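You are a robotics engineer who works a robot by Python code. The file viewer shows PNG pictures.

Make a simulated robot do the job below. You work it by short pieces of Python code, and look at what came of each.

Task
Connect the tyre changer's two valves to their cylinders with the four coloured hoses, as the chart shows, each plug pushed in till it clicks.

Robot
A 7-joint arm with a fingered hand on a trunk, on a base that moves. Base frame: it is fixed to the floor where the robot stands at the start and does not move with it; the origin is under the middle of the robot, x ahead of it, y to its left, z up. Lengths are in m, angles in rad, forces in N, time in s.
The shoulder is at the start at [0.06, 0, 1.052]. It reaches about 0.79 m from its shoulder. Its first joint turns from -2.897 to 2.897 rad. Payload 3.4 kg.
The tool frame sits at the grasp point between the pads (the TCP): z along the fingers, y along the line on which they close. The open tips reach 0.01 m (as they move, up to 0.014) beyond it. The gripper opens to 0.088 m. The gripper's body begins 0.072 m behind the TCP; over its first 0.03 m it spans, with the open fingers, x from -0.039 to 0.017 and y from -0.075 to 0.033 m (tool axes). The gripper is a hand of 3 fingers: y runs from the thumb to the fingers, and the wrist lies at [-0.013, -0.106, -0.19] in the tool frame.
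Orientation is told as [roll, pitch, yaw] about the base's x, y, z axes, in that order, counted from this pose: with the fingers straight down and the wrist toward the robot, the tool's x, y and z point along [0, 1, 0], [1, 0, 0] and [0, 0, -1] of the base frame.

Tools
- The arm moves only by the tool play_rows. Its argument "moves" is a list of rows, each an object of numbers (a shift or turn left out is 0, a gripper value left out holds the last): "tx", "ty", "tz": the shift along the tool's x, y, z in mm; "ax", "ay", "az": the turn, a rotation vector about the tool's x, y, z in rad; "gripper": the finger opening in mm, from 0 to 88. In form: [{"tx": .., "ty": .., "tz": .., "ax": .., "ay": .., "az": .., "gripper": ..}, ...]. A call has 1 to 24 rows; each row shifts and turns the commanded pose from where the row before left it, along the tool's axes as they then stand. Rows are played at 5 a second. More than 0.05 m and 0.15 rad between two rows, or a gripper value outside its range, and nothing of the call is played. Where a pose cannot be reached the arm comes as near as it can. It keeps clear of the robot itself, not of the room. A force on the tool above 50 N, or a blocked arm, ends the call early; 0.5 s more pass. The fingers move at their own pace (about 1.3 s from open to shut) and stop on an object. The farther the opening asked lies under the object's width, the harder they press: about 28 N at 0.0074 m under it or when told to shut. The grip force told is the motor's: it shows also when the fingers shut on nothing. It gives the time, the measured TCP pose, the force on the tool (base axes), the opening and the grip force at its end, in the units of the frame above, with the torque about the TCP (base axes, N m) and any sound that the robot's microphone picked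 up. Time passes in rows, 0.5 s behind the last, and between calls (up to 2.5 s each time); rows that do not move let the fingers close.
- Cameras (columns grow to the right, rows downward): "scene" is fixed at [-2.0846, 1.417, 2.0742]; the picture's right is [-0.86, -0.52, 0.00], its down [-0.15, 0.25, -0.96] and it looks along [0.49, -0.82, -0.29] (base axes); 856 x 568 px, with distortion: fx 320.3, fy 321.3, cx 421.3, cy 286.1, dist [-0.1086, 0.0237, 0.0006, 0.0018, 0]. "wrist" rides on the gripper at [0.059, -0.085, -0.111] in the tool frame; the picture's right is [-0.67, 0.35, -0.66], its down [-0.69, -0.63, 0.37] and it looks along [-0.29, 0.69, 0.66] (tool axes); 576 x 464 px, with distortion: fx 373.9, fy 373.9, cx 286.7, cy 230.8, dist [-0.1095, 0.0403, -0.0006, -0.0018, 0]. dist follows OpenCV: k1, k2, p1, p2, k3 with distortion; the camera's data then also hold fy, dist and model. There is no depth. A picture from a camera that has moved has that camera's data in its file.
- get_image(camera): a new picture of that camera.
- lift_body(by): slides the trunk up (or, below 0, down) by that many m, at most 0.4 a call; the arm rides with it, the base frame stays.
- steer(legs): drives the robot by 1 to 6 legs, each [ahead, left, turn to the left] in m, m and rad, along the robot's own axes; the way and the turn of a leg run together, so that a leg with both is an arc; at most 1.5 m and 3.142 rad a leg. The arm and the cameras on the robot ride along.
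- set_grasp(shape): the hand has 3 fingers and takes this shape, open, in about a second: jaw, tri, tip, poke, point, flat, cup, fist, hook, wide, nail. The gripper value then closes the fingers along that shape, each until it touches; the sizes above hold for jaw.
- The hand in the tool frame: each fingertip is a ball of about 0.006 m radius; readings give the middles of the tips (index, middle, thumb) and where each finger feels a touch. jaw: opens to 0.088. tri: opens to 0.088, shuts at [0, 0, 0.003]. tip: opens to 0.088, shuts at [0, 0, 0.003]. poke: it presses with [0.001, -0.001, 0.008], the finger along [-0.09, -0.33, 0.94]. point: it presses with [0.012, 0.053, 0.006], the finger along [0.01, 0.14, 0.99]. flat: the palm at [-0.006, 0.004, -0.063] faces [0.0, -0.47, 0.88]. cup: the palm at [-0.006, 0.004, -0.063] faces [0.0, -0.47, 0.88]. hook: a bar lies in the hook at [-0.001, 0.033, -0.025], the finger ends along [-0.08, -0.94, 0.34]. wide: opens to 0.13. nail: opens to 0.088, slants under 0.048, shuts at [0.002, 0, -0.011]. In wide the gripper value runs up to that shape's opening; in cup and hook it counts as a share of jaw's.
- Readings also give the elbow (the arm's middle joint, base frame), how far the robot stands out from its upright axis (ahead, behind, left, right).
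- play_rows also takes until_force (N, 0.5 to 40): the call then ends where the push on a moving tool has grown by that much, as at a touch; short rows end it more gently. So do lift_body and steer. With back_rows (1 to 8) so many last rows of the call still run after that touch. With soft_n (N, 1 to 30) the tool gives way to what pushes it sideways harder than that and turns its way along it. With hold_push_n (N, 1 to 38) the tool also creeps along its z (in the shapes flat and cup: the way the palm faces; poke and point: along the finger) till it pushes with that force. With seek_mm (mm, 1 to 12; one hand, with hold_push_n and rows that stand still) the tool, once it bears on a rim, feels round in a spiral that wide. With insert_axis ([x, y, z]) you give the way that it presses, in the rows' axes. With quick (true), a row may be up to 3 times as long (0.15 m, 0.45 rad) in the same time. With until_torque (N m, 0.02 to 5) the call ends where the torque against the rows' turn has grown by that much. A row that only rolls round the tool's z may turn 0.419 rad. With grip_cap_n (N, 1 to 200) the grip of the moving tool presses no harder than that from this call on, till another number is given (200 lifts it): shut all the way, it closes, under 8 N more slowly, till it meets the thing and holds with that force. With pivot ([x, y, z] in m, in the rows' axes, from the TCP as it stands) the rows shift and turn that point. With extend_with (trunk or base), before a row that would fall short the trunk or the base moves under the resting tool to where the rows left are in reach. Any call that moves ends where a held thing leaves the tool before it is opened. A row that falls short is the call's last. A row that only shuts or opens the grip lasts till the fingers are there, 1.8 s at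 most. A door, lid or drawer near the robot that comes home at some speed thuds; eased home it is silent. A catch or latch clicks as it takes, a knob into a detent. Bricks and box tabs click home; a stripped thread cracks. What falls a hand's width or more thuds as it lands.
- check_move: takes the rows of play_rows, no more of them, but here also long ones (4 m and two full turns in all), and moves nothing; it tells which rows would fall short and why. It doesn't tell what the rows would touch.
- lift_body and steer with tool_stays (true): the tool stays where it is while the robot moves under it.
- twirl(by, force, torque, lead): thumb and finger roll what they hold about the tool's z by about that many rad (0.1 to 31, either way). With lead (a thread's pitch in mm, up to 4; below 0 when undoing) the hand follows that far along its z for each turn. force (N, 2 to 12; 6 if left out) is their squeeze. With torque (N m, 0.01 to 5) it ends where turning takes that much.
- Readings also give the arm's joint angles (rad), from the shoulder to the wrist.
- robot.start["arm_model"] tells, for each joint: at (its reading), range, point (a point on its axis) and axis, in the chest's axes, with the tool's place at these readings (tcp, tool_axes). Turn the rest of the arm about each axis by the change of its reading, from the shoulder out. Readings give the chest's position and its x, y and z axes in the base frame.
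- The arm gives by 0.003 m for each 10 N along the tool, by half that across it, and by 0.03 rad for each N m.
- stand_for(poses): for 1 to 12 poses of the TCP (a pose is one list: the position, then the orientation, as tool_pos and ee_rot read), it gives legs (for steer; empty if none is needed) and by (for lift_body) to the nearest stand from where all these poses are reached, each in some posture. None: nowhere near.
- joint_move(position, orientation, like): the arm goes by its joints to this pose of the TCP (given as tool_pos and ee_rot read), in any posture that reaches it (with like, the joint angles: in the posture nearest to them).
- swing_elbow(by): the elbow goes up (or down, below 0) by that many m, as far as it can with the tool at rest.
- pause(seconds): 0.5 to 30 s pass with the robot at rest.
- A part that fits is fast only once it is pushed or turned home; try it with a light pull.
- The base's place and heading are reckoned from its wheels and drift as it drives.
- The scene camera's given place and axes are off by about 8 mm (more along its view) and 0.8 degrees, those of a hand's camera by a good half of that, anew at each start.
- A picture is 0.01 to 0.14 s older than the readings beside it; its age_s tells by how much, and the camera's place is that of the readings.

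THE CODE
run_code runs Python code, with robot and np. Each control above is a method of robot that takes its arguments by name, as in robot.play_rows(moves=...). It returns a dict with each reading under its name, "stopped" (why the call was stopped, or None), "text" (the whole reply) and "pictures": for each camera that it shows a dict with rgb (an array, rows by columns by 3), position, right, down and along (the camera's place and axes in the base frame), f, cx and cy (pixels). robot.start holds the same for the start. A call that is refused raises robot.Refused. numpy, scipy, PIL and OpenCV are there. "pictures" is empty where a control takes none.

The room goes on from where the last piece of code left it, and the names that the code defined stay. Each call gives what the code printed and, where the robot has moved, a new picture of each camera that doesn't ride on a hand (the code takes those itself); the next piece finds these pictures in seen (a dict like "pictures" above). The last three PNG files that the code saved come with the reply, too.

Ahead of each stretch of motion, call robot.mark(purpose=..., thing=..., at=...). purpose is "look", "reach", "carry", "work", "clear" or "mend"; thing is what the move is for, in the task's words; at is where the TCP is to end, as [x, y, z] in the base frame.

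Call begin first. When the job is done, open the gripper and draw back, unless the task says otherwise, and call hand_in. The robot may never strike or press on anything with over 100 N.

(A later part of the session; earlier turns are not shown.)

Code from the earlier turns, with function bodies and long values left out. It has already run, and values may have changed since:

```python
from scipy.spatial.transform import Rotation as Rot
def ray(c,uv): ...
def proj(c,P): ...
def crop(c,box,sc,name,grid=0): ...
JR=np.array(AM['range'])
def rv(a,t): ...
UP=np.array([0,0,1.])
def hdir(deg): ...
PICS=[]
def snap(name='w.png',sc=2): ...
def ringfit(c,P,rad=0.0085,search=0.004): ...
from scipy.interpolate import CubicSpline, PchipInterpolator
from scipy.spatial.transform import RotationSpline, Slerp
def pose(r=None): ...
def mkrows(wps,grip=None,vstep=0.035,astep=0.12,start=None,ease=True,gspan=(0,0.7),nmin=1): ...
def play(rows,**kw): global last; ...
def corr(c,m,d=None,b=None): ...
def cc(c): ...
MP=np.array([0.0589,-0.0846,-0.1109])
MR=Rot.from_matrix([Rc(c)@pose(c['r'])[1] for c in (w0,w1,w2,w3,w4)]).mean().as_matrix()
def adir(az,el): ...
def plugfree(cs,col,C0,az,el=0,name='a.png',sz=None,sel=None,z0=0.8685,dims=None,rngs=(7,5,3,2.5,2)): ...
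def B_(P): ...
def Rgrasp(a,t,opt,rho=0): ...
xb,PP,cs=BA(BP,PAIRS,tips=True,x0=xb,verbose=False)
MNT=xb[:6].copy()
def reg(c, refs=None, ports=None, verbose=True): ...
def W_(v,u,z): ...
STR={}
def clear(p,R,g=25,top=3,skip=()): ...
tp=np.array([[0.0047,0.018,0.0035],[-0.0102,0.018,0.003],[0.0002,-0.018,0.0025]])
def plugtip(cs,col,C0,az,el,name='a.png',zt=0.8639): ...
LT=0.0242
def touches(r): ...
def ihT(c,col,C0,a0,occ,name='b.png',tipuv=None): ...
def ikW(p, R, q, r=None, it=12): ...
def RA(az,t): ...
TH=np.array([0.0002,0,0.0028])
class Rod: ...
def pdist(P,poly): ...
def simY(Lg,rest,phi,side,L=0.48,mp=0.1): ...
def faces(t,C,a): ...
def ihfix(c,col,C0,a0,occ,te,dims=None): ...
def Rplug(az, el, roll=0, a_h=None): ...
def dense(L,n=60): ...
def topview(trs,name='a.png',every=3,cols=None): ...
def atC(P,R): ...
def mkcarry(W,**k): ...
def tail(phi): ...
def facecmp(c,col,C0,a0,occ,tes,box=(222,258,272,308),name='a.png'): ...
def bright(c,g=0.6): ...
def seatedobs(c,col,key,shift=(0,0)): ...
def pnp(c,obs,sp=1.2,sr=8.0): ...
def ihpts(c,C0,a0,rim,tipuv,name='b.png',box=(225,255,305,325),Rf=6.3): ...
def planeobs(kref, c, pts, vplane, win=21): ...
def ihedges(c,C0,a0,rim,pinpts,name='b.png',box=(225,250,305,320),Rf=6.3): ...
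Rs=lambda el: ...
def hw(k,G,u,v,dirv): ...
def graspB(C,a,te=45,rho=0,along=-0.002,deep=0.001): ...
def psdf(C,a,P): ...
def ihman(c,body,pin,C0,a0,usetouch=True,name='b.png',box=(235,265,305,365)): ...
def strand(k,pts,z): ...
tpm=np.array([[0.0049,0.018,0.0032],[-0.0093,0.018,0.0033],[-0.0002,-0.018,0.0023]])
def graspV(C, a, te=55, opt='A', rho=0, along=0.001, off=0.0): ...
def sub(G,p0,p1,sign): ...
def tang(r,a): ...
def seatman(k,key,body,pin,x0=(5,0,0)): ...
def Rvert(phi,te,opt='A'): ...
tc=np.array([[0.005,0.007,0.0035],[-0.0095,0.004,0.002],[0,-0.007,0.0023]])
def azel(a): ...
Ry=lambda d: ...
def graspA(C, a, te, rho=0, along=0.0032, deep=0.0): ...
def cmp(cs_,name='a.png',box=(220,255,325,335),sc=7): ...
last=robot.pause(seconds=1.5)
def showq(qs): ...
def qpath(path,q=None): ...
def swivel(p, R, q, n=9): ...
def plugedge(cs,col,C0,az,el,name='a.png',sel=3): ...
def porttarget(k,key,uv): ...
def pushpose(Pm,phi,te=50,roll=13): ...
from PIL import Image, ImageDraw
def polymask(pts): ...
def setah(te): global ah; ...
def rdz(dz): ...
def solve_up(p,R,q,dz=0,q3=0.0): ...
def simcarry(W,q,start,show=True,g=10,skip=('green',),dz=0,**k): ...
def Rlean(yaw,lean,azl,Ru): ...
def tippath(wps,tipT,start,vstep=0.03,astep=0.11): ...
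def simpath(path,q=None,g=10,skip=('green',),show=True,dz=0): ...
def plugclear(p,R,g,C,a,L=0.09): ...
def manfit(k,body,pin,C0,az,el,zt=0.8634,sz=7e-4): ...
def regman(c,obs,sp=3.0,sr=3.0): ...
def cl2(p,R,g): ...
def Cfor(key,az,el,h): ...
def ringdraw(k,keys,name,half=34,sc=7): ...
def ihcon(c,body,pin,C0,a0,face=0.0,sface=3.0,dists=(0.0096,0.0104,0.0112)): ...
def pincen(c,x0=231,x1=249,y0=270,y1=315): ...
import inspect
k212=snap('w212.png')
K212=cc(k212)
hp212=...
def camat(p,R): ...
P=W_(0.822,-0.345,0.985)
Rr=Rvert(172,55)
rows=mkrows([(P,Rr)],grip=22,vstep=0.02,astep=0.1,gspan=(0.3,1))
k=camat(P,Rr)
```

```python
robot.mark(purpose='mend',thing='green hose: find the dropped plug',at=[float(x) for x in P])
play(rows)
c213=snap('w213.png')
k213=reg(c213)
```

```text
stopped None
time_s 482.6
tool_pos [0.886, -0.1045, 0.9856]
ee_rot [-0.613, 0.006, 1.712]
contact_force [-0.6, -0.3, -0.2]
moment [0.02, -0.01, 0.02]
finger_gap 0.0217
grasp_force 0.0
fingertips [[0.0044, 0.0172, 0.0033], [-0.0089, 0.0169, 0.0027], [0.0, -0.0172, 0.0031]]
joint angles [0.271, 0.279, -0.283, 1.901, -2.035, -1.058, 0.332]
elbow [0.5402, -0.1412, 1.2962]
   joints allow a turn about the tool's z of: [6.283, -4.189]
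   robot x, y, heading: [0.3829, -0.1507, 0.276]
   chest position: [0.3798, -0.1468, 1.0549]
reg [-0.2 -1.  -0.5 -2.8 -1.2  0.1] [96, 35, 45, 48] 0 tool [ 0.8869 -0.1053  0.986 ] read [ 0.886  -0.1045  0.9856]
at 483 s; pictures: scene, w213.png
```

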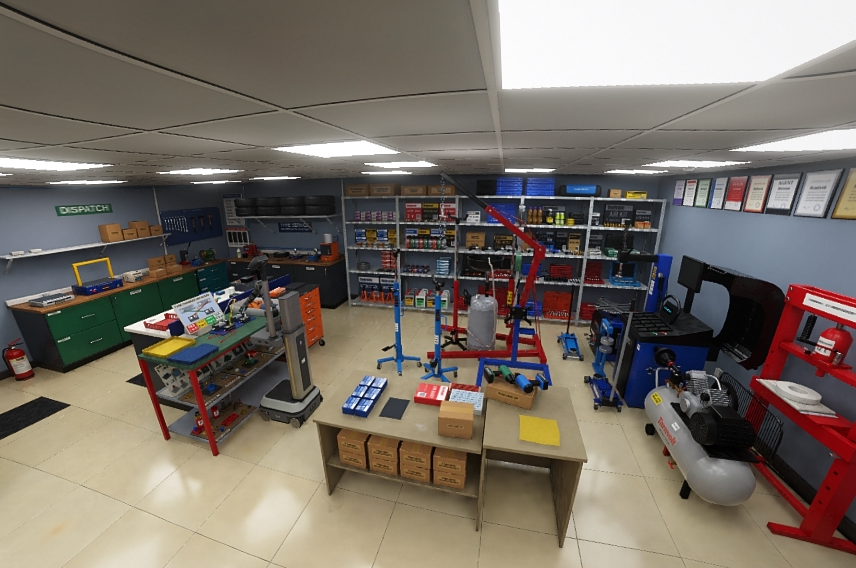

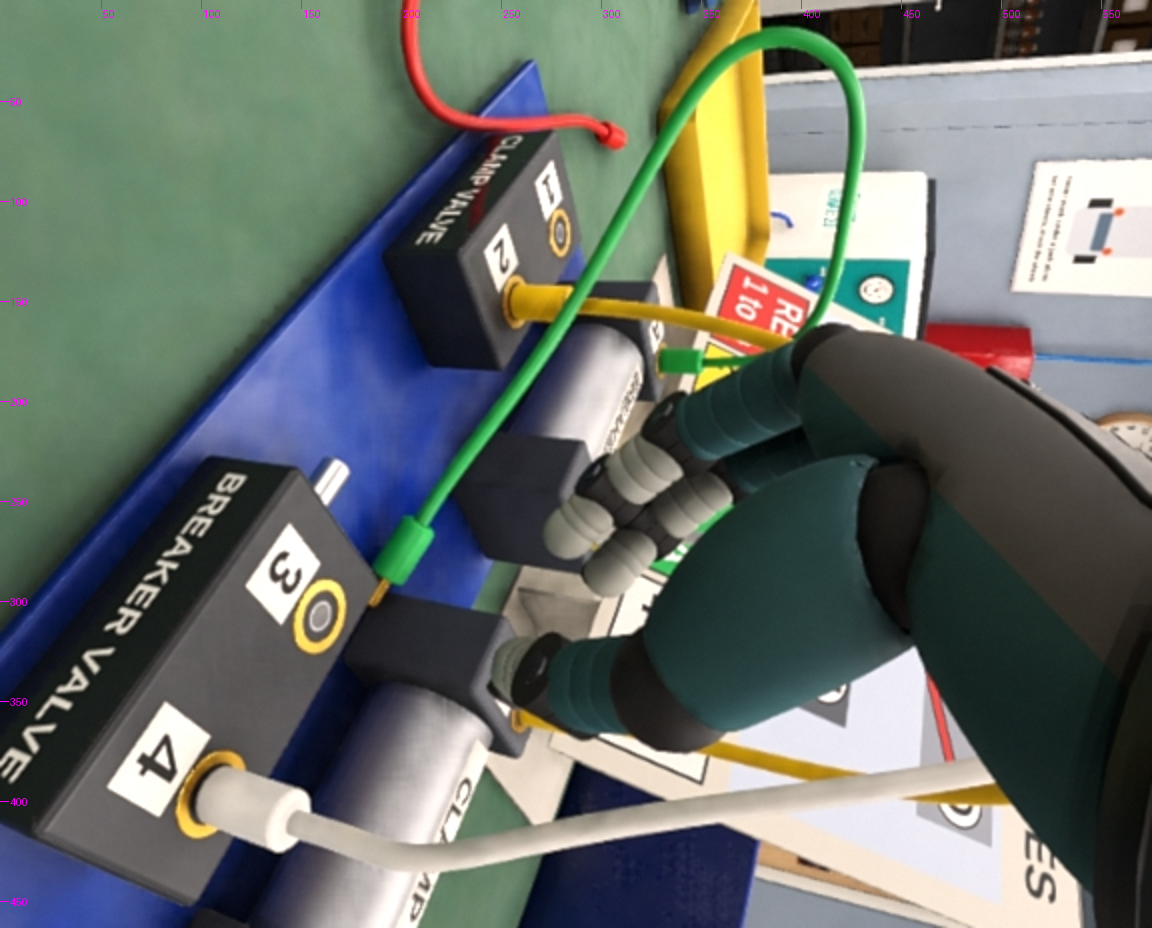

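```python
crop(c213,(165,235,245,315),12,'a.png',10)
```

```text
at 483 s; pictures: a.png
```

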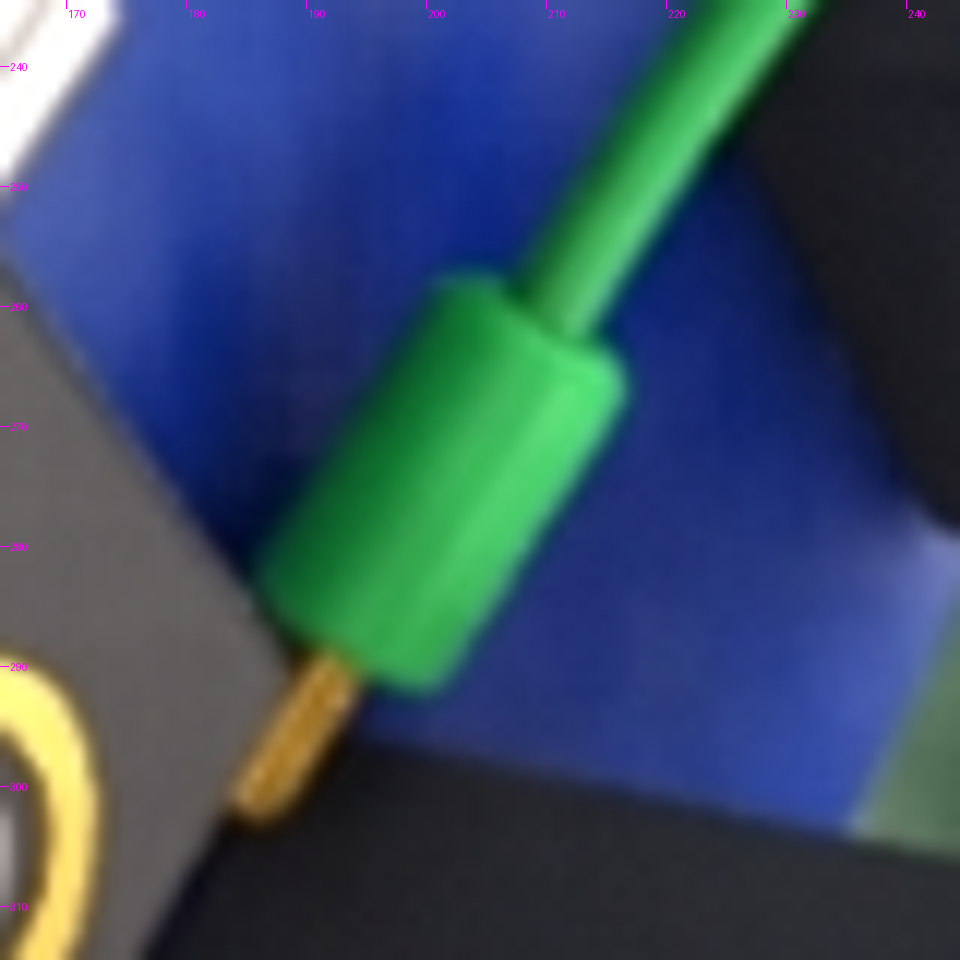

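```python
def S(x,y,box=(165,235),sc=12): return (box[0]+x/sc-0.5,box[1]+y/sc-0.5)
body=np.array([S(*q) for q in [(432,290),(380,372),(320,470),(262,565),(280,610),(400,690),(445,682),(500,600),(560,505),(626,400),(610,355),(475,272)]])
pin=np.array([S(*q) for q in [(310,665),(270,730),(232,795),(255,823),(290,805),(325,750),(360,695)]])
d=ray(k213,(201,275)); 
for z0 in (0.885,0.9):
    C0=k213['position']+d*((z0-k213['position'][2])/d[2])
    C,a=manfit(k213,body,pin,C0,300+16,-30,zt=0.87,sz=0.05)
    print(B_(C+LT*a))
    try:
        C2,az2,el2=plugfree([k213],'green',C,azel(a)[0]+16,azel(a)[1]); print(B_(C2),B_(C2+LT*adir(az2,el2)))
    except Exception as e: print(e)
# hose
k212r=reg(k212)
def trace(c,pts,n=60):
    pts=np.array(pts,float); s=np.r_[0,np.cumsum(np.linalg.norm(np.diff(pts,axis=0),axis=1))]; f=PchipInterpolator(s,pts); Q=f(np.linspace(0,s[-1],n)); T=f(np.linspace(0,s[-1],n),1); T/=np.linalg.norm(T,axis=1)[:,None]; N=np.c_[-T[:,1],T[:,0]]
    from scipy.ndimage import map_coordinates
    im=c['rgb'].astype(float); G=im[...,1]-np.maximum(im[...,0],im[...,2]); o=[];W=[]
    for q,nn in zip(Q,N):
        t=np.linspace(-12,12,97); v=map_coordinates(G,[q[1]+t*nn[1],q[0]+t*nn[0]],order=1); m=v>max(18,0.4*v.max()); 
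        if m.sum()<3: o.append(q);W.append(0);continue
        o.append(q+t[m].mean()*nn); W.append(m.sum()*0.25)
    return np.array(o),np.array(W)
hp213=[(212,258),(225,238),(250,203),(275,168),(300,126),(325,84),(350,44),(370,25),(390,19),(410,25),(425,45),(428,70),(423,110),(414,150)]
T3,W3=trace(c213,hp213,40); T2,W2=trace(k212,hp212,200)
for u,w in zip(T3,W3):
    d=ray(k213,u); ts=np.linspace(0.1,0.5,2001); Q=k213['position']+ts[:,None]*d; U=proj(k212r,Q); D=np.linalg.norm(U[:,None]-T2[None],axis=2); e=D.min(1)
    idx=[i for i in range(1,len(e)-1) if e[i]<1 and e[i]==e[max(0,i-30):i+30].min()]
    print(u.round(),w,[B_(Q[i]).round(3).tolist() for i in idx])
```

```text
[ 0.9021 -0.2926  0.8819] (-59, -23) 0.92 0.0
[ 0.9135 -0.3116  0.8724]
plug [ 0.9487 -0.0317  0.8811] az -45.3 el -24.0 err 0.197 []
[ 0.9032 -0.2919  0.8811] [ 0.9138 -0.3113  0.8712]
[ 0.9011 -0.2929  0.8827] (-86, -4) 1.0 0.2
[ 0.9027 -0.3169  0.881 ]
plug [ 0.9481 -0.032   0.8816] az -70.1 el -6.6 err 0.172 []
[ 0.9026 -0.2921  0.8816] [ 0.9042 -0.3161  0.8788]
reg [-0.6 -1.3 -1.1 -2.5  2.1 -0.9] [151, 151, 40, 18] 0 tool [ 0.9142 -0.0982  0.9283] read [ 0.9134 -0.099   0.928 ]
[212. 258.] 6.0 []
[218. 248.] 6.5 []
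[225. 239.] 7.25 []
[232. 229.] 7.75 [[0.884, -0.26, 0.899]]
[239. 220.] 7.75 [[0.88, -0.254, 0.904]]
[246. 211.] 7.75 [[0.877, -0.246, 0.908]]
[253. 201.] 8.0 [[0.872, -0.24, 0.912]]
[260. 192.] 8.0 [[0.869, -0.233, 0.916]]
[267. 182.] 8.25 [[0.866, -0.226, 0.92]]
[273. 172.] 7.75 [[0.862, -0.219, 0.924]]
[280. 163.] 8.0 [[0.798, -0.289, 0.971], [0.856, -0.214, 0.929]]
[286. 153.] 7.25 [[0.794, -0.285, 0.973], [0.852, -0.208, 0.932]]
[292. 143.] 8.0 [[0.792, -0.281, 0.976], [0.848, -0.2, 0.935]]
[298. 133.] 10.25 [[0.789, -0.277, 0.978], [0.844, -0.194, 0.939]]
[303. 122.] 10.5 [[0.786, -0.273, 0.98], [0.838, -0.189, 0.943]]
[309. 112.] 10.5 [[0.783, -0.269, 0.982], [0.832, -0.184, 0.947]]
[315. 102.] 11.0 [[0.78, -0.264, 0.984], [0.826, -0.179, 0.951]]
[320.  92.] 10.25 [[0.778, -0.259, 0.986], [0.82, -0.176, 0.955]]
[326.  81.] 9.75 [[0.776, -0.253, 0.987], [0.814, -0.172, 0.959]]
[331.  71.] 8.75 [[0.774, -0.245, 0.988], [0.808, -0.169, 0.964]]
[337.  61.] 8.0 [[0.773, -0.236, 0.989], [0.802, -0.166, 0.968]]
[344.  51.] 7.75 [[0.773, -0.225, 0.99], [0.798, -0.161, 0.972]]
[351.  42.] 7.75 [[0.773, -0.211, 0.99], [0.793, -0.159, 0.977]]
[359.  33.] 8.0 [[0.776, -0.191, 0.991], [0.788, -0.157, 0.983]]
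[368.  25.] 8.25 [[0.78, -0.167, 0.992], [0.784, -0.154, 0.989]]
[379.  20.] 8.75 [[0.784, -0.146, 0.995], [0.786, -0.14, 0.994]]
[390.  18.] 11.25 [[0.783, -0.147, 1.003], [0.798, -0.099, 0.996]]
[403.  20.] 11.0 [[0.785, -0.148, 1.011], [0.818, -0.048, 0.999]]
[413.  25.] 10.75 [[0.789, -0.147, 1.017], [0.844, 0.014, 1.002]]
[422.  35.] 9.0 [[0.796, -0.146, 1.023]]
[426.  46.] 8.25 [[0.804, -0.145, 1.026]]
[429.  57.] 8.0 [[0.813, -0.144, 1.028]]
[428.  70.] 7.5 [[0.823, -0.141, 1.028]]
[427.  81.] 7.5 [[0.833, -0.139, 1.027]]
[425.  93.] 6.5 [[0.843, -0.138, 1.026]]
[423. 104.] 7.5 [[0.855, -0.134, 1.024]]
[421. 116.] 6.25 [[0.866, -0.132, 1.023]]
[419. 127.] 6.5 []
[417. 139.] 6.5 []
[413. 150.] 6.5 []
at 483 s; pictures: a.png
```

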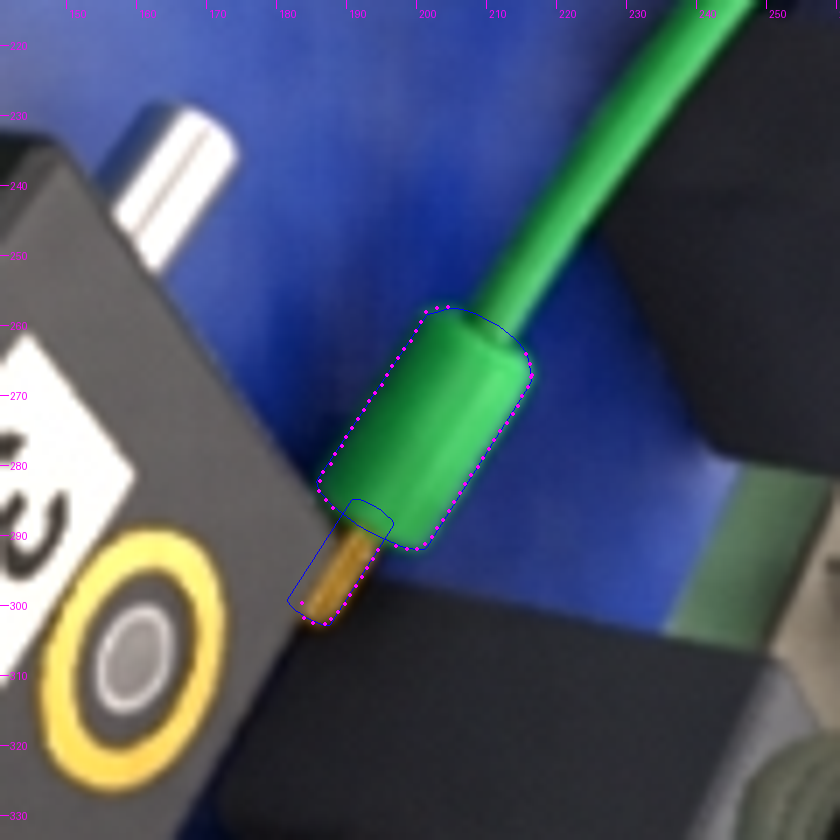

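```python
Cg,azg,elg=plugtip([k213],'green',W_(0.9025,-0.292,0.8815),-45,-24,zt=0.8705)
ag=adir(azg,elg); print(B_(Cg+LT*ag))
STR['green']=(np.array([W_(*q) for q in [(0.96,-0.11,0.95),(0.93,-0.117,1.0),(0.866,-0.132,1.023),(0.804,-0.145,1.026),(0.783,-0.147,1.003),(0.793,-0.159,0.977),(0.82,-0.176,0.955),(0.848,-0.2,0.935),(0.866,-0.226,0.92),(0.884,-0.26,0.899)]]),0.003)
print(JR if 'JR' in globals() else '')
q=np.array(last['joint angles'])
for te in (7,15,24):
  for rho in (0,10,20,30):
    R=Rgrasp(ag,te,'B',rho); p=Cg-R@np.array([-0.002,0,0.002])
    qq,e,er,_=ikW(p,R,q,it=80)
    print(te,rho,qq.round(2),round(e*1e3,1),[(float(a),b,c) for a,b,c in clear(p,R,20,4)])
```

```text
plug [ 0.9492 -0.0311  0.8806] [ 0.9038 -0.2916  0.8806] az -44.2 el -24.6 err 0.202
[ 0.9148 -0.3107  0.8705]
[[-2.86234  2.86234]
 [-1.46608  2.05949]
 [-2.56563  2.56563]
 [ 0.03491  2.56563]
 [-2.86234  2.86234]
 [-2.00713  2.00713]
 [-3.00197  3.00197]]
7 0 [-0.15  0.96 -0.74  1.37 -1.7  -1.22  1.7 ] 0.0 [(-39.6, 'white', 'wrist'), (-4.1, 'cylCD', 'middleP'), (-1.3, 'yCplug', 'palm'), (0.4, 'yellow', 'palm')]
7 10 [-0.02  0.83 -0.52  1.54 -1.63 -1.08  1.51] 0.0 [(-20.4, 'white', 'wrist'), (-8.1, 'cylCD', 'middleP'), (0.3, 'V34', 'thenar'), (4.1, 'plate', 'thumb')]
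7 20 [ 0.18  0.76 -0.27  1.67 -1.51 -0.98  1.28] 0.0 [(-10.3, 'cylCD', 'middleP'), (-5.2, 'V34', 'thenar'), (-4.6, 'white', 'wrist'), (1.5, 'plate', 'thumb')]
7 30 [ 0.36  0.75 -0.08  1.78 -1.33 -0.97  1.02] 0.0 [(-10.4, 'cylCD', 'middleP'), (-7.5, 'V34', 'thenar'), (-0.8, 'plate', 'thumb'), (5.0, 'sp34', 'thenar')]
15 0 [-0.26  0.9  -0.81  1.49 -1.68 -1.1   1.6 ] 0.0 [(-21.2, 'white', 'wrist'), (2.1, 'cylCD', 'middleP'), (4.1, 'plate', 'middle'), (6.4, 'yCplug', 'palm')]
15 10 [-0.08  0.75 -0.53  1.64 -1.61 -0.92  1.4 ] 0.0 [(-3.2, 'white', 'wrist'), (-2.6, 'cylCD', 'middleP'), (3.4, 'V34', 'thenar'), (3.8, 'plate', 'thumb')]
15 20 [ 0.16  0.68 -0.25  1.77 -1.44 -0.83  1.13] 0.0 [(-5.9, 'cylCD', 'middleP'), (-0.2, 'V34', 'thenar'), (1.3, 'plate', 'thumb'), (7.8, 'table', 'thumb')]
15 30 [ 0.32  0.68 -0.08  1.88 -1.19 -0.86  0.85] 0.0 [(-7.2, 'cylCD', 'middleP'), (-1.6, 'V34', 'thenar'), (-1.1, 'plate', 'thumb'), (3.8, 'sp34', 'thenar')]
24 0 [-0.37  0.84 -0.84  1.61 -1.66 -0.94  1.48] 0.0 [(1.2, 'white', 'wrist'), (5.5, 'plate', 'middle'), (5.8, 'cylCD', 'middle'), (12.0, 'cylAB', 'index')]
24 10 [-0.09  0.66 -0.45  1.76 -1.57 -0.72  1.24] 0.0 [(3.5, 'plate', 'thumb'), (4.1, 'cylCD', 'middleP'), (7.8, 'V34', 'thenar'), (10.0, 'table', 'thumb')]
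24 20 [ 0.16  0.6  -0.17  1.88 -1.29 -0.65  0.9 ] 0.0 [(-0.3, 'cylCD', 'middleP'), (1.0, 'plate', 'thumb'), (5.5, 'V34', 'thenar'), (7.5, 'table', 'thumb')]
24 30 [ 0.27  0.62 -0.06  1.97 -0.98 -0.76  0.6 ] 0.0 [(-3.9, 'cylCD', 'middleP'), (-1.4, 'plate', 'thumb'), (2.5, 'sp34', 'thenar'), (5.1, 'table', 'thumb')]
at 483 s; pictures: a.png
```

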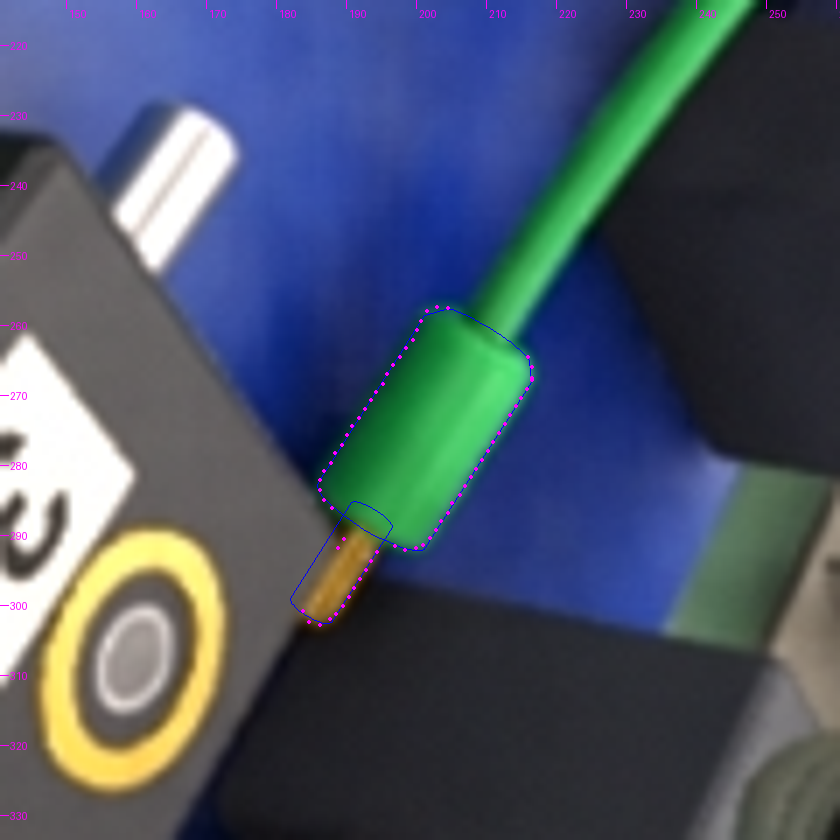

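```python
def insB(key,phi,te,h=0.002,Ct=np.array([-0.002,0,0.002]),lean=0,azl=90):
    R=Rvert(phi,te,'B'); a=-UP
    if lean: Q=rv(np.cross(UP,hdir(azl+16)),np.radians(lean)); R=Q@R; a=Q@a
    return PP[key]+h*UP-LT*a-R@Ct,R
rng=np.random.default_rng(0)
for te in (24,35):
  for phi in (140,160,175,190,210):
    p,R=insB('p3',phi,te); sols=[]
    for i in range(25):
        qq,e,er,_=ikW(p,R,rng.uniform(JR[:,0],JR[:,1])*0.7,it=60)
        if e<5e-4 and er<0.003 and abs(qq[2])<1.3 and abs(qq[0])<1.5 and not any(np.abs(qq-s).max()<0.8 for s in sols): sols.append(qq)
    print(te,phi,[(float(a),b,c) for a,b,c in clear(p,R,10,3,('green','V34'))],[s.round(2).tolist() for s in sols])
```

```text
24 140 [(-18.0, 'yellow', 'cam'), (28.8, 'w4plug', 'index'), (32.3, 'white', 'index')] [[-0.16, 0.73, 0.08, 1.77, -1.37, 1.38, -2.49], [-0.29, 0.73, -0.07, 1.77, 1.85, -1.3, 0.64]]
24 160 [(14.9, 'yellow', 'cam'), (23.3, 'w4plug', 'index'), (25.3, 'white', 'index')] [[-0.04, 0.57, 0.15, 2.1, -1.77, 1.18, -2.36], [-0.24, 0.56, -0.07, 2.09, 1.43, -1.08, 0.8], [0.58, 0.77, 0.82, 2.09, 1.11, -1.53, 0.66], [-0.99, 0.82, -0.89, 2.09, 1.81, -0.62, 0.77]]
24 175 [(16.4, 'white', 'index'), (16.9, 'w4plug', 'index'), (36.3, 'sp34', 'thumb')] [[-0.75, 0.6, -0.7, 2.27, 1.07, -0.72, 1.17], [0.38, 0.52, 0.46, 2.27, 0.93, -1.15, 0.83], [-0.42, 0.5, -0.37, 2.27, -2.1, 0.87, -2.09]]
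24 190 [(6.5, 'w4plug', 'middle'), (6.8, 'white', 'index'), (35.8, 'sp34', 'thumb')] [[0.56, 0.47, 0.46, 2.37, 0.49, -1.01, 0.95], [-0.8, 0.66, -0.91, 2.37, 0.4, -0.73, 1.68], [0.19, 0.42, 0.09, 2.37, -2.65, 0.94, -2.04], [-0.71, 0.6, -0.82, 2.37, -2.72, 0.76, -1.56]]
24 210 [(-6.0, 'w4plug', 'middle'), (-1.5, 'white', 'middle'), (35.8, 'sp34', 'thumb')] [[-0.03, 0.46, -0.4, 2.36, -0.26, -0.93, 1.58], [1.39, 0.8, 1.04, 2.36, -0.08, -0.79, 0.63]]
35 140 [(-1.2, 'yellow', 'cam'), (27.6, 'w4plug', 'index'), (31.1, 'white', 'index')] [[-0.13, 0.67, 0.09, 1.74, 1.91, -1.31, 0.41], [-0.02, 0.68, 0.22, 1.74, -1.3, 1.36, -2.72]]
35 160 [(-8.8, 'yellow', 'cam'), (22.1, 'w4plug', 'index'), (22.8, 'white', 'index')] [[-1.22, 1.16, -1.29, 2.05, -0.03, 0.35, 2.67], [0.56, 0.66, 0.8, 2.05, 1.33, -1.36, 0.44], [0.01, 0.5, 0.17, 2.05, -1.59, 1.07, -2.66]]
35 175 [(13.4, 'white', 'index'), (16.5, 'w4plug', 'index'), (22.1, 'yellow', 'cam')] [[0.57, 0.49, 0.66, 2.22, 1.12, -1.05, 0.49], [-0.9, 0.59, -0.9, 2.22, 1.33, -0.47, 0.79], [-1.21, 1.05, -1.29, 2.22, 0.74, -0.04, 1.7], [-0.24, 0.4, -0.19, 2.22, -1.9, 0.77, -2.5]]
35 190 [(5.1, 'white', 'index'), (7.0, 'w4plug', 'middle'), (35.6, 'sp34', 'thumb')] [[0.67, 0.39, 0.6, 2.33, 0.74, -0.81, 0.62], [-0.49, 0.39, -0.6, 2.33, -2.52, 0.57, -2.07], [-0.76, 0.5, -0.88, 2.33, 0.52, -0.5, 1.29], [0.44, 0.35, 0.36, 2.33, -2.41, 0.75, -2.44]]
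35 210 [(-3.7, 'w4plug', 'middle'), (-1.5, 'white', 'middle'), (35.6, 'sp34', 'thumb')] [[-0.03, 0.35, -0.36, 2.33, -0.23, -0.63, 1.42], [1.08, 0.45, 0.79, 2.33, 0.06, -0.6, 0.78], [-0.57, 0.52, -0.93, 2.33, 2.77, 0.71, -1.34]]
at 483 s; pictures: none, as the robot has not moved
```

```python
for i,c in enumerate(PICS):
    r=c['r']
    if r.get('grasp_force',0)>0.5 and i>len(PICS)-75:
        print(i-len(PICS)+214,r['time_s'],c.get('age_s'),r['finger_gap'],r['grasp_force'],(np.array(r['fingertips'])*1e3).round(1).tolist(),r['stopped'] and r['stopped'][:20])
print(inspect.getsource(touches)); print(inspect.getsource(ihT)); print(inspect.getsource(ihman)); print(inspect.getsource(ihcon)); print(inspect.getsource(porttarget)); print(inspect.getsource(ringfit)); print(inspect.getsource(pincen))
```

```text
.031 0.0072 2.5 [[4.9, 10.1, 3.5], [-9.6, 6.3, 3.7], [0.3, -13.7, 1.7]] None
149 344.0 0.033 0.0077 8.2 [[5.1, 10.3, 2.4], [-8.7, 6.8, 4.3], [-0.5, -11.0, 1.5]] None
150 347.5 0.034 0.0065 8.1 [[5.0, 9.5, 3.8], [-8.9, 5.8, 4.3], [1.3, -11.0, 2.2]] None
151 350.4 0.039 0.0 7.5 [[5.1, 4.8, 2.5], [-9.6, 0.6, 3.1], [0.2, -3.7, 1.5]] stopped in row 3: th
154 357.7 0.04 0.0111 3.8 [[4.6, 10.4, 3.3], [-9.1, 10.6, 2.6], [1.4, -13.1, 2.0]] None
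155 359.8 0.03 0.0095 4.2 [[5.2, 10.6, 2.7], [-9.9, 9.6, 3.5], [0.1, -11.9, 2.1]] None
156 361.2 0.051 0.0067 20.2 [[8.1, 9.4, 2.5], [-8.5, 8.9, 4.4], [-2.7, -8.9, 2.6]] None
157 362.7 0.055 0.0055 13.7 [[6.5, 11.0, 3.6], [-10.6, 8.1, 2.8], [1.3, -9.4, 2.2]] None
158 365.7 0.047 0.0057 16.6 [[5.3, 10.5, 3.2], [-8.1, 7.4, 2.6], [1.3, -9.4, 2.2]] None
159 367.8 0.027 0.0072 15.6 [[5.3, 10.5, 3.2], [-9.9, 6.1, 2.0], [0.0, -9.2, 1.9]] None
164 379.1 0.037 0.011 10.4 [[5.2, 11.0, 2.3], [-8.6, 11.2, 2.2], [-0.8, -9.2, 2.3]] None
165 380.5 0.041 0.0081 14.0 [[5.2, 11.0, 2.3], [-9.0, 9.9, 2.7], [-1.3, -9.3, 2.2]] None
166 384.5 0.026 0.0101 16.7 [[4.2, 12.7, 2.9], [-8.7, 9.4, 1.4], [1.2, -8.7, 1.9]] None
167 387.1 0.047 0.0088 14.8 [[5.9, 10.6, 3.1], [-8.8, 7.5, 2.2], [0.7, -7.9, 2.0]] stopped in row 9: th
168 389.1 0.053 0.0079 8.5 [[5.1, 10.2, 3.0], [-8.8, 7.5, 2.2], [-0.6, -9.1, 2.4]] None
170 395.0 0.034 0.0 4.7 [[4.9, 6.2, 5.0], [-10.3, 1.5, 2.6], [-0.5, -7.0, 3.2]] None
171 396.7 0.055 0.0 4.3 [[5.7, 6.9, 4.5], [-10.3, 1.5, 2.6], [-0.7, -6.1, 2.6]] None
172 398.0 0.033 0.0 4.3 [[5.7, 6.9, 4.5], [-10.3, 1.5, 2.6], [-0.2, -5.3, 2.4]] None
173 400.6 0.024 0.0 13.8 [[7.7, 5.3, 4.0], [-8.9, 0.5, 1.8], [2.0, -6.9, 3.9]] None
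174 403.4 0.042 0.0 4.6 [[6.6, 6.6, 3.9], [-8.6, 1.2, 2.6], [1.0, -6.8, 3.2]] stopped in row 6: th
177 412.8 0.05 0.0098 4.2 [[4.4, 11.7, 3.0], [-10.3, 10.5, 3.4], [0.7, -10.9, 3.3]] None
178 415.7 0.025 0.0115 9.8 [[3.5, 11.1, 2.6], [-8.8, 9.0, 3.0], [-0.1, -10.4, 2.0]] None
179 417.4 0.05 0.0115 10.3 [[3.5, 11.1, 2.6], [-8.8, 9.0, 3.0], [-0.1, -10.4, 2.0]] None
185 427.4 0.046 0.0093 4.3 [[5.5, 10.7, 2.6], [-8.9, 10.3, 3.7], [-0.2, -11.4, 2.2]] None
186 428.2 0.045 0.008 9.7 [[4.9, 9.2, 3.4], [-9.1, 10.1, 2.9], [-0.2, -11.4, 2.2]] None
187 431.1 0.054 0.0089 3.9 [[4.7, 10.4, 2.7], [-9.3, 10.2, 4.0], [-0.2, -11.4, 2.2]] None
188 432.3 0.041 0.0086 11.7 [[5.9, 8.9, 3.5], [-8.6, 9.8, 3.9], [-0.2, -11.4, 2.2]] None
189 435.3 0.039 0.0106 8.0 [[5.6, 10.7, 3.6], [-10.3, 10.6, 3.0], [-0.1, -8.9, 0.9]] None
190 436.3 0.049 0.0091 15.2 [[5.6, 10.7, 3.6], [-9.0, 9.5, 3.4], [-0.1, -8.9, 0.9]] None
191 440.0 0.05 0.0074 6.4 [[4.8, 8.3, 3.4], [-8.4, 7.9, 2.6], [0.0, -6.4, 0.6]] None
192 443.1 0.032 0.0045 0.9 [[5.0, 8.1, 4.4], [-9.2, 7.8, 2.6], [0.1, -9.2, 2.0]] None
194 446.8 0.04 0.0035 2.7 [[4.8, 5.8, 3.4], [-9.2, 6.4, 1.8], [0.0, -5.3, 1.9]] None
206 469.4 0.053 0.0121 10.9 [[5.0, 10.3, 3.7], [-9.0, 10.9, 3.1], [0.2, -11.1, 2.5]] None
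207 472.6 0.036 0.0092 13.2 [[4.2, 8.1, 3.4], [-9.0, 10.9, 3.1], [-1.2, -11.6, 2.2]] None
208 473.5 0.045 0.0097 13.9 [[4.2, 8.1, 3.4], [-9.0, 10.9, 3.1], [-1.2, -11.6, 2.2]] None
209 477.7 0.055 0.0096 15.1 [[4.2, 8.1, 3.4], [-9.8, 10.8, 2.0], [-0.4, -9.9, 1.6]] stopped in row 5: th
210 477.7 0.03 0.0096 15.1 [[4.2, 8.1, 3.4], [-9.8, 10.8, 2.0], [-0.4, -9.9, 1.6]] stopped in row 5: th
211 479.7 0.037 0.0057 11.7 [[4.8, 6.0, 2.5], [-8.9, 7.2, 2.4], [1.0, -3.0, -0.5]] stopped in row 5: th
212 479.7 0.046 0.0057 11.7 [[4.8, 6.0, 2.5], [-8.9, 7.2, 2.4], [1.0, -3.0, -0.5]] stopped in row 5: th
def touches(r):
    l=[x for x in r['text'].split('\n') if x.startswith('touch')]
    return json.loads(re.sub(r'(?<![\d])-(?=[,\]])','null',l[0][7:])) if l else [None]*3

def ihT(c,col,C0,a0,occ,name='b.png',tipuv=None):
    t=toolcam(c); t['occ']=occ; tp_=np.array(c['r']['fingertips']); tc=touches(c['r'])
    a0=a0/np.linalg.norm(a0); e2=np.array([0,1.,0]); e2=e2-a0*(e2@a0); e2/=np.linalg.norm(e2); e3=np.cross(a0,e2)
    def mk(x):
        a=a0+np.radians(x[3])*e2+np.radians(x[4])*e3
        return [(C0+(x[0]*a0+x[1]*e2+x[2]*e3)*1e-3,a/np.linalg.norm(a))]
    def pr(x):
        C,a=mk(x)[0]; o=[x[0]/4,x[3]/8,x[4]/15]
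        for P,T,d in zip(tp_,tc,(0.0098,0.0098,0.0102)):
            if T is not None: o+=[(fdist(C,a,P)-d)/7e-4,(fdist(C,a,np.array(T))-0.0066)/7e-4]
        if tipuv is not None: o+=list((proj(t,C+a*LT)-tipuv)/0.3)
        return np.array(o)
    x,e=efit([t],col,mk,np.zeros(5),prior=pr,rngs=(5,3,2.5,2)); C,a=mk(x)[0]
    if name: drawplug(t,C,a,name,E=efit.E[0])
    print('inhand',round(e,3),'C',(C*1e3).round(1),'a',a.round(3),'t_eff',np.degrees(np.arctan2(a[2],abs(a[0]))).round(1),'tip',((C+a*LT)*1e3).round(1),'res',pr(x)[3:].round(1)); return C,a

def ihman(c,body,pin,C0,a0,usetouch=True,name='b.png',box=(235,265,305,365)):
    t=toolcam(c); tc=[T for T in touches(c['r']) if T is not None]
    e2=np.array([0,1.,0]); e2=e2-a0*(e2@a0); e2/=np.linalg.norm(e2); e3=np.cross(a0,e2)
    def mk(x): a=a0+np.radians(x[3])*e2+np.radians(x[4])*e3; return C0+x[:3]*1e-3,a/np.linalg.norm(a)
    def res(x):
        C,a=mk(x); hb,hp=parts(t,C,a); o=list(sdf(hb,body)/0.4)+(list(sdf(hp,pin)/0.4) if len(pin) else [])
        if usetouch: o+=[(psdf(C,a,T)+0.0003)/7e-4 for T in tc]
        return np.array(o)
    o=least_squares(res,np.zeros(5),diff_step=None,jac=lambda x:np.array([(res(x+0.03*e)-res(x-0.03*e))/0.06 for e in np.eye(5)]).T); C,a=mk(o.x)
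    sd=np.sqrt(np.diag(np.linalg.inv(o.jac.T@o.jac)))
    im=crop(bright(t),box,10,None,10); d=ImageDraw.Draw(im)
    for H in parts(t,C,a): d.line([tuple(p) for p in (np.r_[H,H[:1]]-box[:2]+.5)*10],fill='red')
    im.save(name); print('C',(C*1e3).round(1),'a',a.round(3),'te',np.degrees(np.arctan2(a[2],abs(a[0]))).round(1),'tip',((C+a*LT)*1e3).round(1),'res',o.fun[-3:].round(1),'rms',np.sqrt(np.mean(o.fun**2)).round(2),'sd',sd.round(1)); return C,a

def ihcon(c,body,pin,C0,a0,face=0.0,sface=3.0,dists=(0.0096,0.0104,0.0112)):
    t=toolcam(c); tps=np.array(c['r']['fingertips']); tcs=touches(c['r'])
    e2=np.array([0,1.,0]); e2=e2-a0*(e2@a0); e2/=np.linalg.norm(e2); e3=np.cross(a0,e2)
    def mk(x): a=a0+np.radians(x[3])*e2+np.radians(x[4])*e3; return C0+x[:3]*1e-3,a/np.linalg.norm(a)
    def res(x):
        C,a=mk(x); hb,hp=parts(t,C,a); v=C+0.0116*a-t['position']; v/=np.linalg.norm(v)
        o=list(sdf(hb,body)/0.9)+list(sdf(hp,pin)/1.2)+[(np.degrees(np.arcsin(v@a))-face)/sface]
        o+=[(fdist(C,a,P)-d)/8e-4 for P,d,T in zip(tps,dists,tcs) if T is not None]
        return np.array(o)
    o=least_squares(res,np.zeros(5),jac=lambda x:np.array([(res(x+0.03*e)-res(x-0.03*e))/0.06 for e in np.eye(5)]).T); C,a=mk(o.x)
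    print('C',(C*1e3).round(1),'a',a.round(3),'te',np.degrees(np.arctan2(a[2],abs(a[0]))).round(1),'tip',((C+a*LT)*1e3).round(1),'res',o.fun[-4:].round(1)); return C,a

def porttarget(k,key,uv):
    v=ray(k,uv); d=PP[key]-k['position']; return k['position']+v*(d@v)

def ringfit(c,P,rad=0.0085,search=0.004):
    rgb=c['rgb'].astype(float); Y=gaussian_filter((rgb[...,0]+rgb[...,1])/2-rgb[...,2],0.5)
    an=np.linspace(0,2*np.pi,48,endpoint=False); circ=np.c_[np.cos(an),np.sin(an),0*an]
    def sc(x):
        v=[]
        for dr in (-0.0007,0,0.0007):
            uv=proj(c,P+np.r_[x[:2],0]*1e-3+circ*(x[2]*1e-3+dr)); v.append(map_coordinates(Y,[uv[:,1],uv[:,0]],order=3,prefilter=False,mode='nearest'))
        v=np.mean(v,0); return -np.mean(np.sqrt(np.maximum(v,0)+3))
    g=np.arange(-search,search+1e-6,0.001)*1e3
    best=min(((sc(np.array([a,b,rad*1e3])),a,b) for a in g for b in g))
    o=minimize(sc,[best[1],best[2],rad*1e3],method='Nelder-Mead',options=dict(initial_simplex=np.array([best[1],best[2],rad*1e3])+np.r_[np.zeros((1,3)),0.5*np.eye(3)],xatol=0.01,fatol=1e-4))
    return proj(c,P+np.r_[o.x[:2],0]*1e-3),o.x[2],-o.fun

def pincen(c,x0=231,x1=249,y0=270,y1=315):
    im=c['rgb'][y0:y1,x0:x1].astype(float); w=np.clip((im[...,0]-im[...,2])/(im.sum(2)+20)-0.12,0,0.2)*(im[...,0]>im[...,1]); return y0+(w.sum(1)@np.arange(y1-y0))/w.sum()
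at 483 s; pictures: none, as the robot has not moved
```

```python
def gB(C,a,te,rho,Ct=np.array([-0.002,0,0.0015])):
    R=Rgrasp(a,te,'B',rho); return C-R@Ct,R
for te,rho in ((20,5),(20,9),(22,7),(18,10)):
    pg,Rg=gB(Cg,ag,te,rho); print(te,rho,[(float(a),b,c) for a,b,c in clear(pg,Rg,19,5)])
pg,Rg=gB(Cg,ag,21,8)
ppre=pg+W_(-0.008,0.004,0.028)
rows=mkrows([(pg+W_(-0.025,0.0,0.06),Slerp([0,1],Rot.from_matrix([pose()[1],Rg]))(0.85).as_matrix()),(ppre,Rg)],grip=19,vstep=0.025,astep=0.12)
qpre=simpath(mkrows.path,g=20,skip=())
# overlay of hoses
im=crop(c213,(0,0,576,464),2,None,50); d=ImageDraw.Draw(im)
for kk in ('white','yellow','green'):
    U=proj(k213,STR[kk][0]); d.line([tuple(u*2) for u in U if u[0]>-1000],fill='cyan')
im.save('a.png')
```

```text
20 5 [(0.7, 'white', 'wrist'), (3.0, 'cylCD', 'middleP'), (4.5, 'plate', 'thumb'), (8.1, 'V34', 'thenar'), (11.0, 'table', 'thumb')]
20 9 [(1.3, 'cylCD', 'middleP'), (3.5, 'plate', 'thumb'), (6.1, 'V34', 'thenar'), (7.2, 'white', 'wrist'), (10.0, 'table', 'thumb')]
22 7 [(3.6, 'cylCD', 'middleP'), (3.9, 'plate', 'thumb'), (7.9, 'V34', 'thenar'), (9.3, 'white', 'wrist'), (10.4, 'table', 'thumb')]
18 10 [(-0.6, 'cylCD', 'middleP'), (3.3, 'plate', 'thumb'), (4.0, 'white', 'wrist'), (4.7, 'V34', 'thenar'), (9.8, 'table', 'thumb')]
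[ 0.8242 -0.3407  0.9855] [ 0.26  0.27 -0.28  1.92 -2.03 -1.04  0.38] 0.0 0.0 dq 0.04 [(44.9, 'white', 'thumb'), (62.6, 'w4plug', 'thumb')]
[ 0.8272 -0.3335  0.9846] [ 0.24  0.27 -0.28  1.92 -2.01 -1.    0.47] 0.0 0.0 dq 0.1 [(49.8, 'white', 'thumb'), (65.2, 'w4plug', 'thumb')]
[ 0.8318 -0.3259  0.9825] [ 0.22  0.27 -0.27  1.92 -2.   -0.96  0.59] 0.0 0.0 dq 0.11 [(50.0, 'white', 'palm'), (56.5, 'yellow', 'palm')]
[ 0.8372 -0.319   0.9793] [ 0.19  0.28 -0.27  1.92 -1.98 -0.92  0.7 ] 0.0 0.0 dq 0.11 [(45.0, 'white', 'palm'), (49.5, 'yellow', 'palm')]
[ 0.8433 -0.3127  0.975 ] [ 0.17  0.29 -0.26  1.91 -1.97 -0.88  0.81] 0.0 0.0 dq 0.11 [(40.3, 'white', 'palm'), (44.8, 'yellow', 'palm')]
[ 0.8501 -0.307   0.9697] [ 0.15  0.32 -0.26  1.89 -1.96 -0.85  0.92] 0.0 0.0 dq 0.11 [(35.0, 'white', 'palm'), (43.0, 'yellow', 'palm')]
[ 0.8573 -0.3018  0.9634] [ 0.14  0.35 -0.26  1.87 -1.94 -0.81  1.03] 0.0 0.0 dq 0.11 [(30.9, 'white', 'palm'), (43.4, 'yellow', 'indexP')]
[ 0.8648 -0.2971  0.9562] [ 0.12  0.38 -0.26  1.85 -1.93 -0.78  1.14] 0.0 0.0 dq 0.11 [(26.5, 'white', 'palm'), (38.0, 'cylCD', 'middle')]
[ 0.8725 -0.2927  0.9482] [ 0.1   0.41 -0.26  1.82 -1.92 -0.75  1.25] 0.0 0.0 dq 0.11 [(23.8, 'white', 'palm'), (27.3, 'cylCD', 'middle')]
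[ 0.8806 -0.2888  0.9382] [ 0.08  0.46 -0.26  1.79 -1.91 -0.73  1.36] 0.0 0.0 dq 0.11 [(16.7, 'cylCD', 'middle'), (19.6, 'white', 'wrist')]
[ 0.8897 -0.2868  0.9206] [ 0.08  0.52 -0.26  1.76 -1.88 -0.7   1.42] 0.0 0.0 dq 0.06 [(9.5, 'cylCD', 'middle'), (16.2, 'white', 'wrist')]
[ 0.8948 -0.286   0.9102] [ 0.08  0.56 -0.25  1.73 -1.86 -0.69  1.45] 0.0 0.0 dq 0.04 [(8.9, 'cylCD', 'middle'), (14.4, 'white', 'wrist')]
at 483 s; pictures: a.png
```

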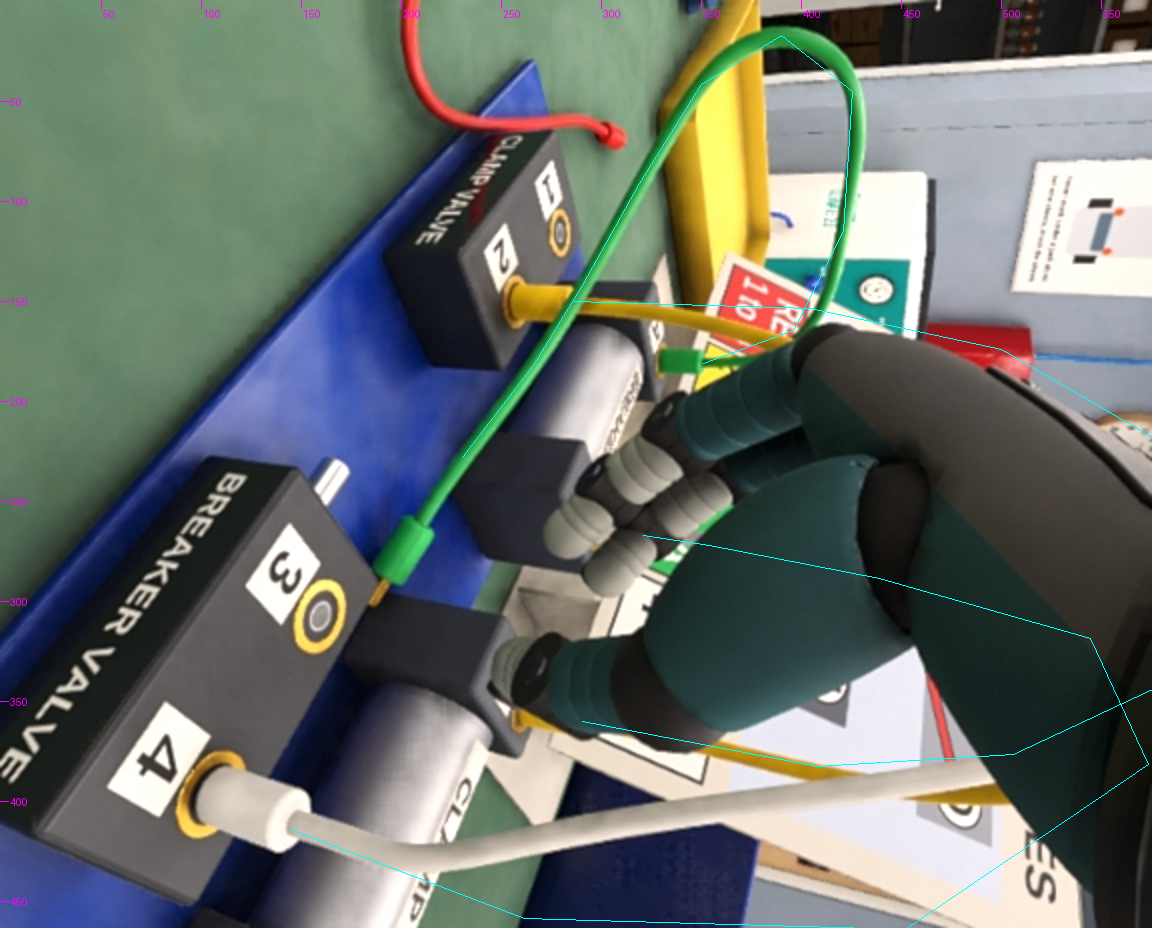

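```python
def pic(n): return PICS[n-214+len(PICS)] if False else PICS[n+OFF]
OFF=len(PICS)-214
ims=[]
sel=[158,160,162,176,189,193,195,196,198,200,202,208]
for n in sel:
    c=pic(n); k=cc(c); im=crop(c,(0,0,576,464),1,None); d=ImageDraw.Draw(im)
    U=proj(k,STR['white'][0]); d.line([tuple(u) for u in U if u[0]>-1000],fill='cyan'); d.text((5,5),str(n)+' '+str(B_(k['position'])),fill='red'); ims.append(im)
M=Image.new('RGB',(576*3,464*2))
for j in range(2):
    for i,im in enumerate(ims[j*6:j*6+6]): M.paste(im,(576*(i%3),464*(i//3)))
    M.save('ab'[j]+'.png')
```

```text
at 483 s; pictures: a.png, b.png
```

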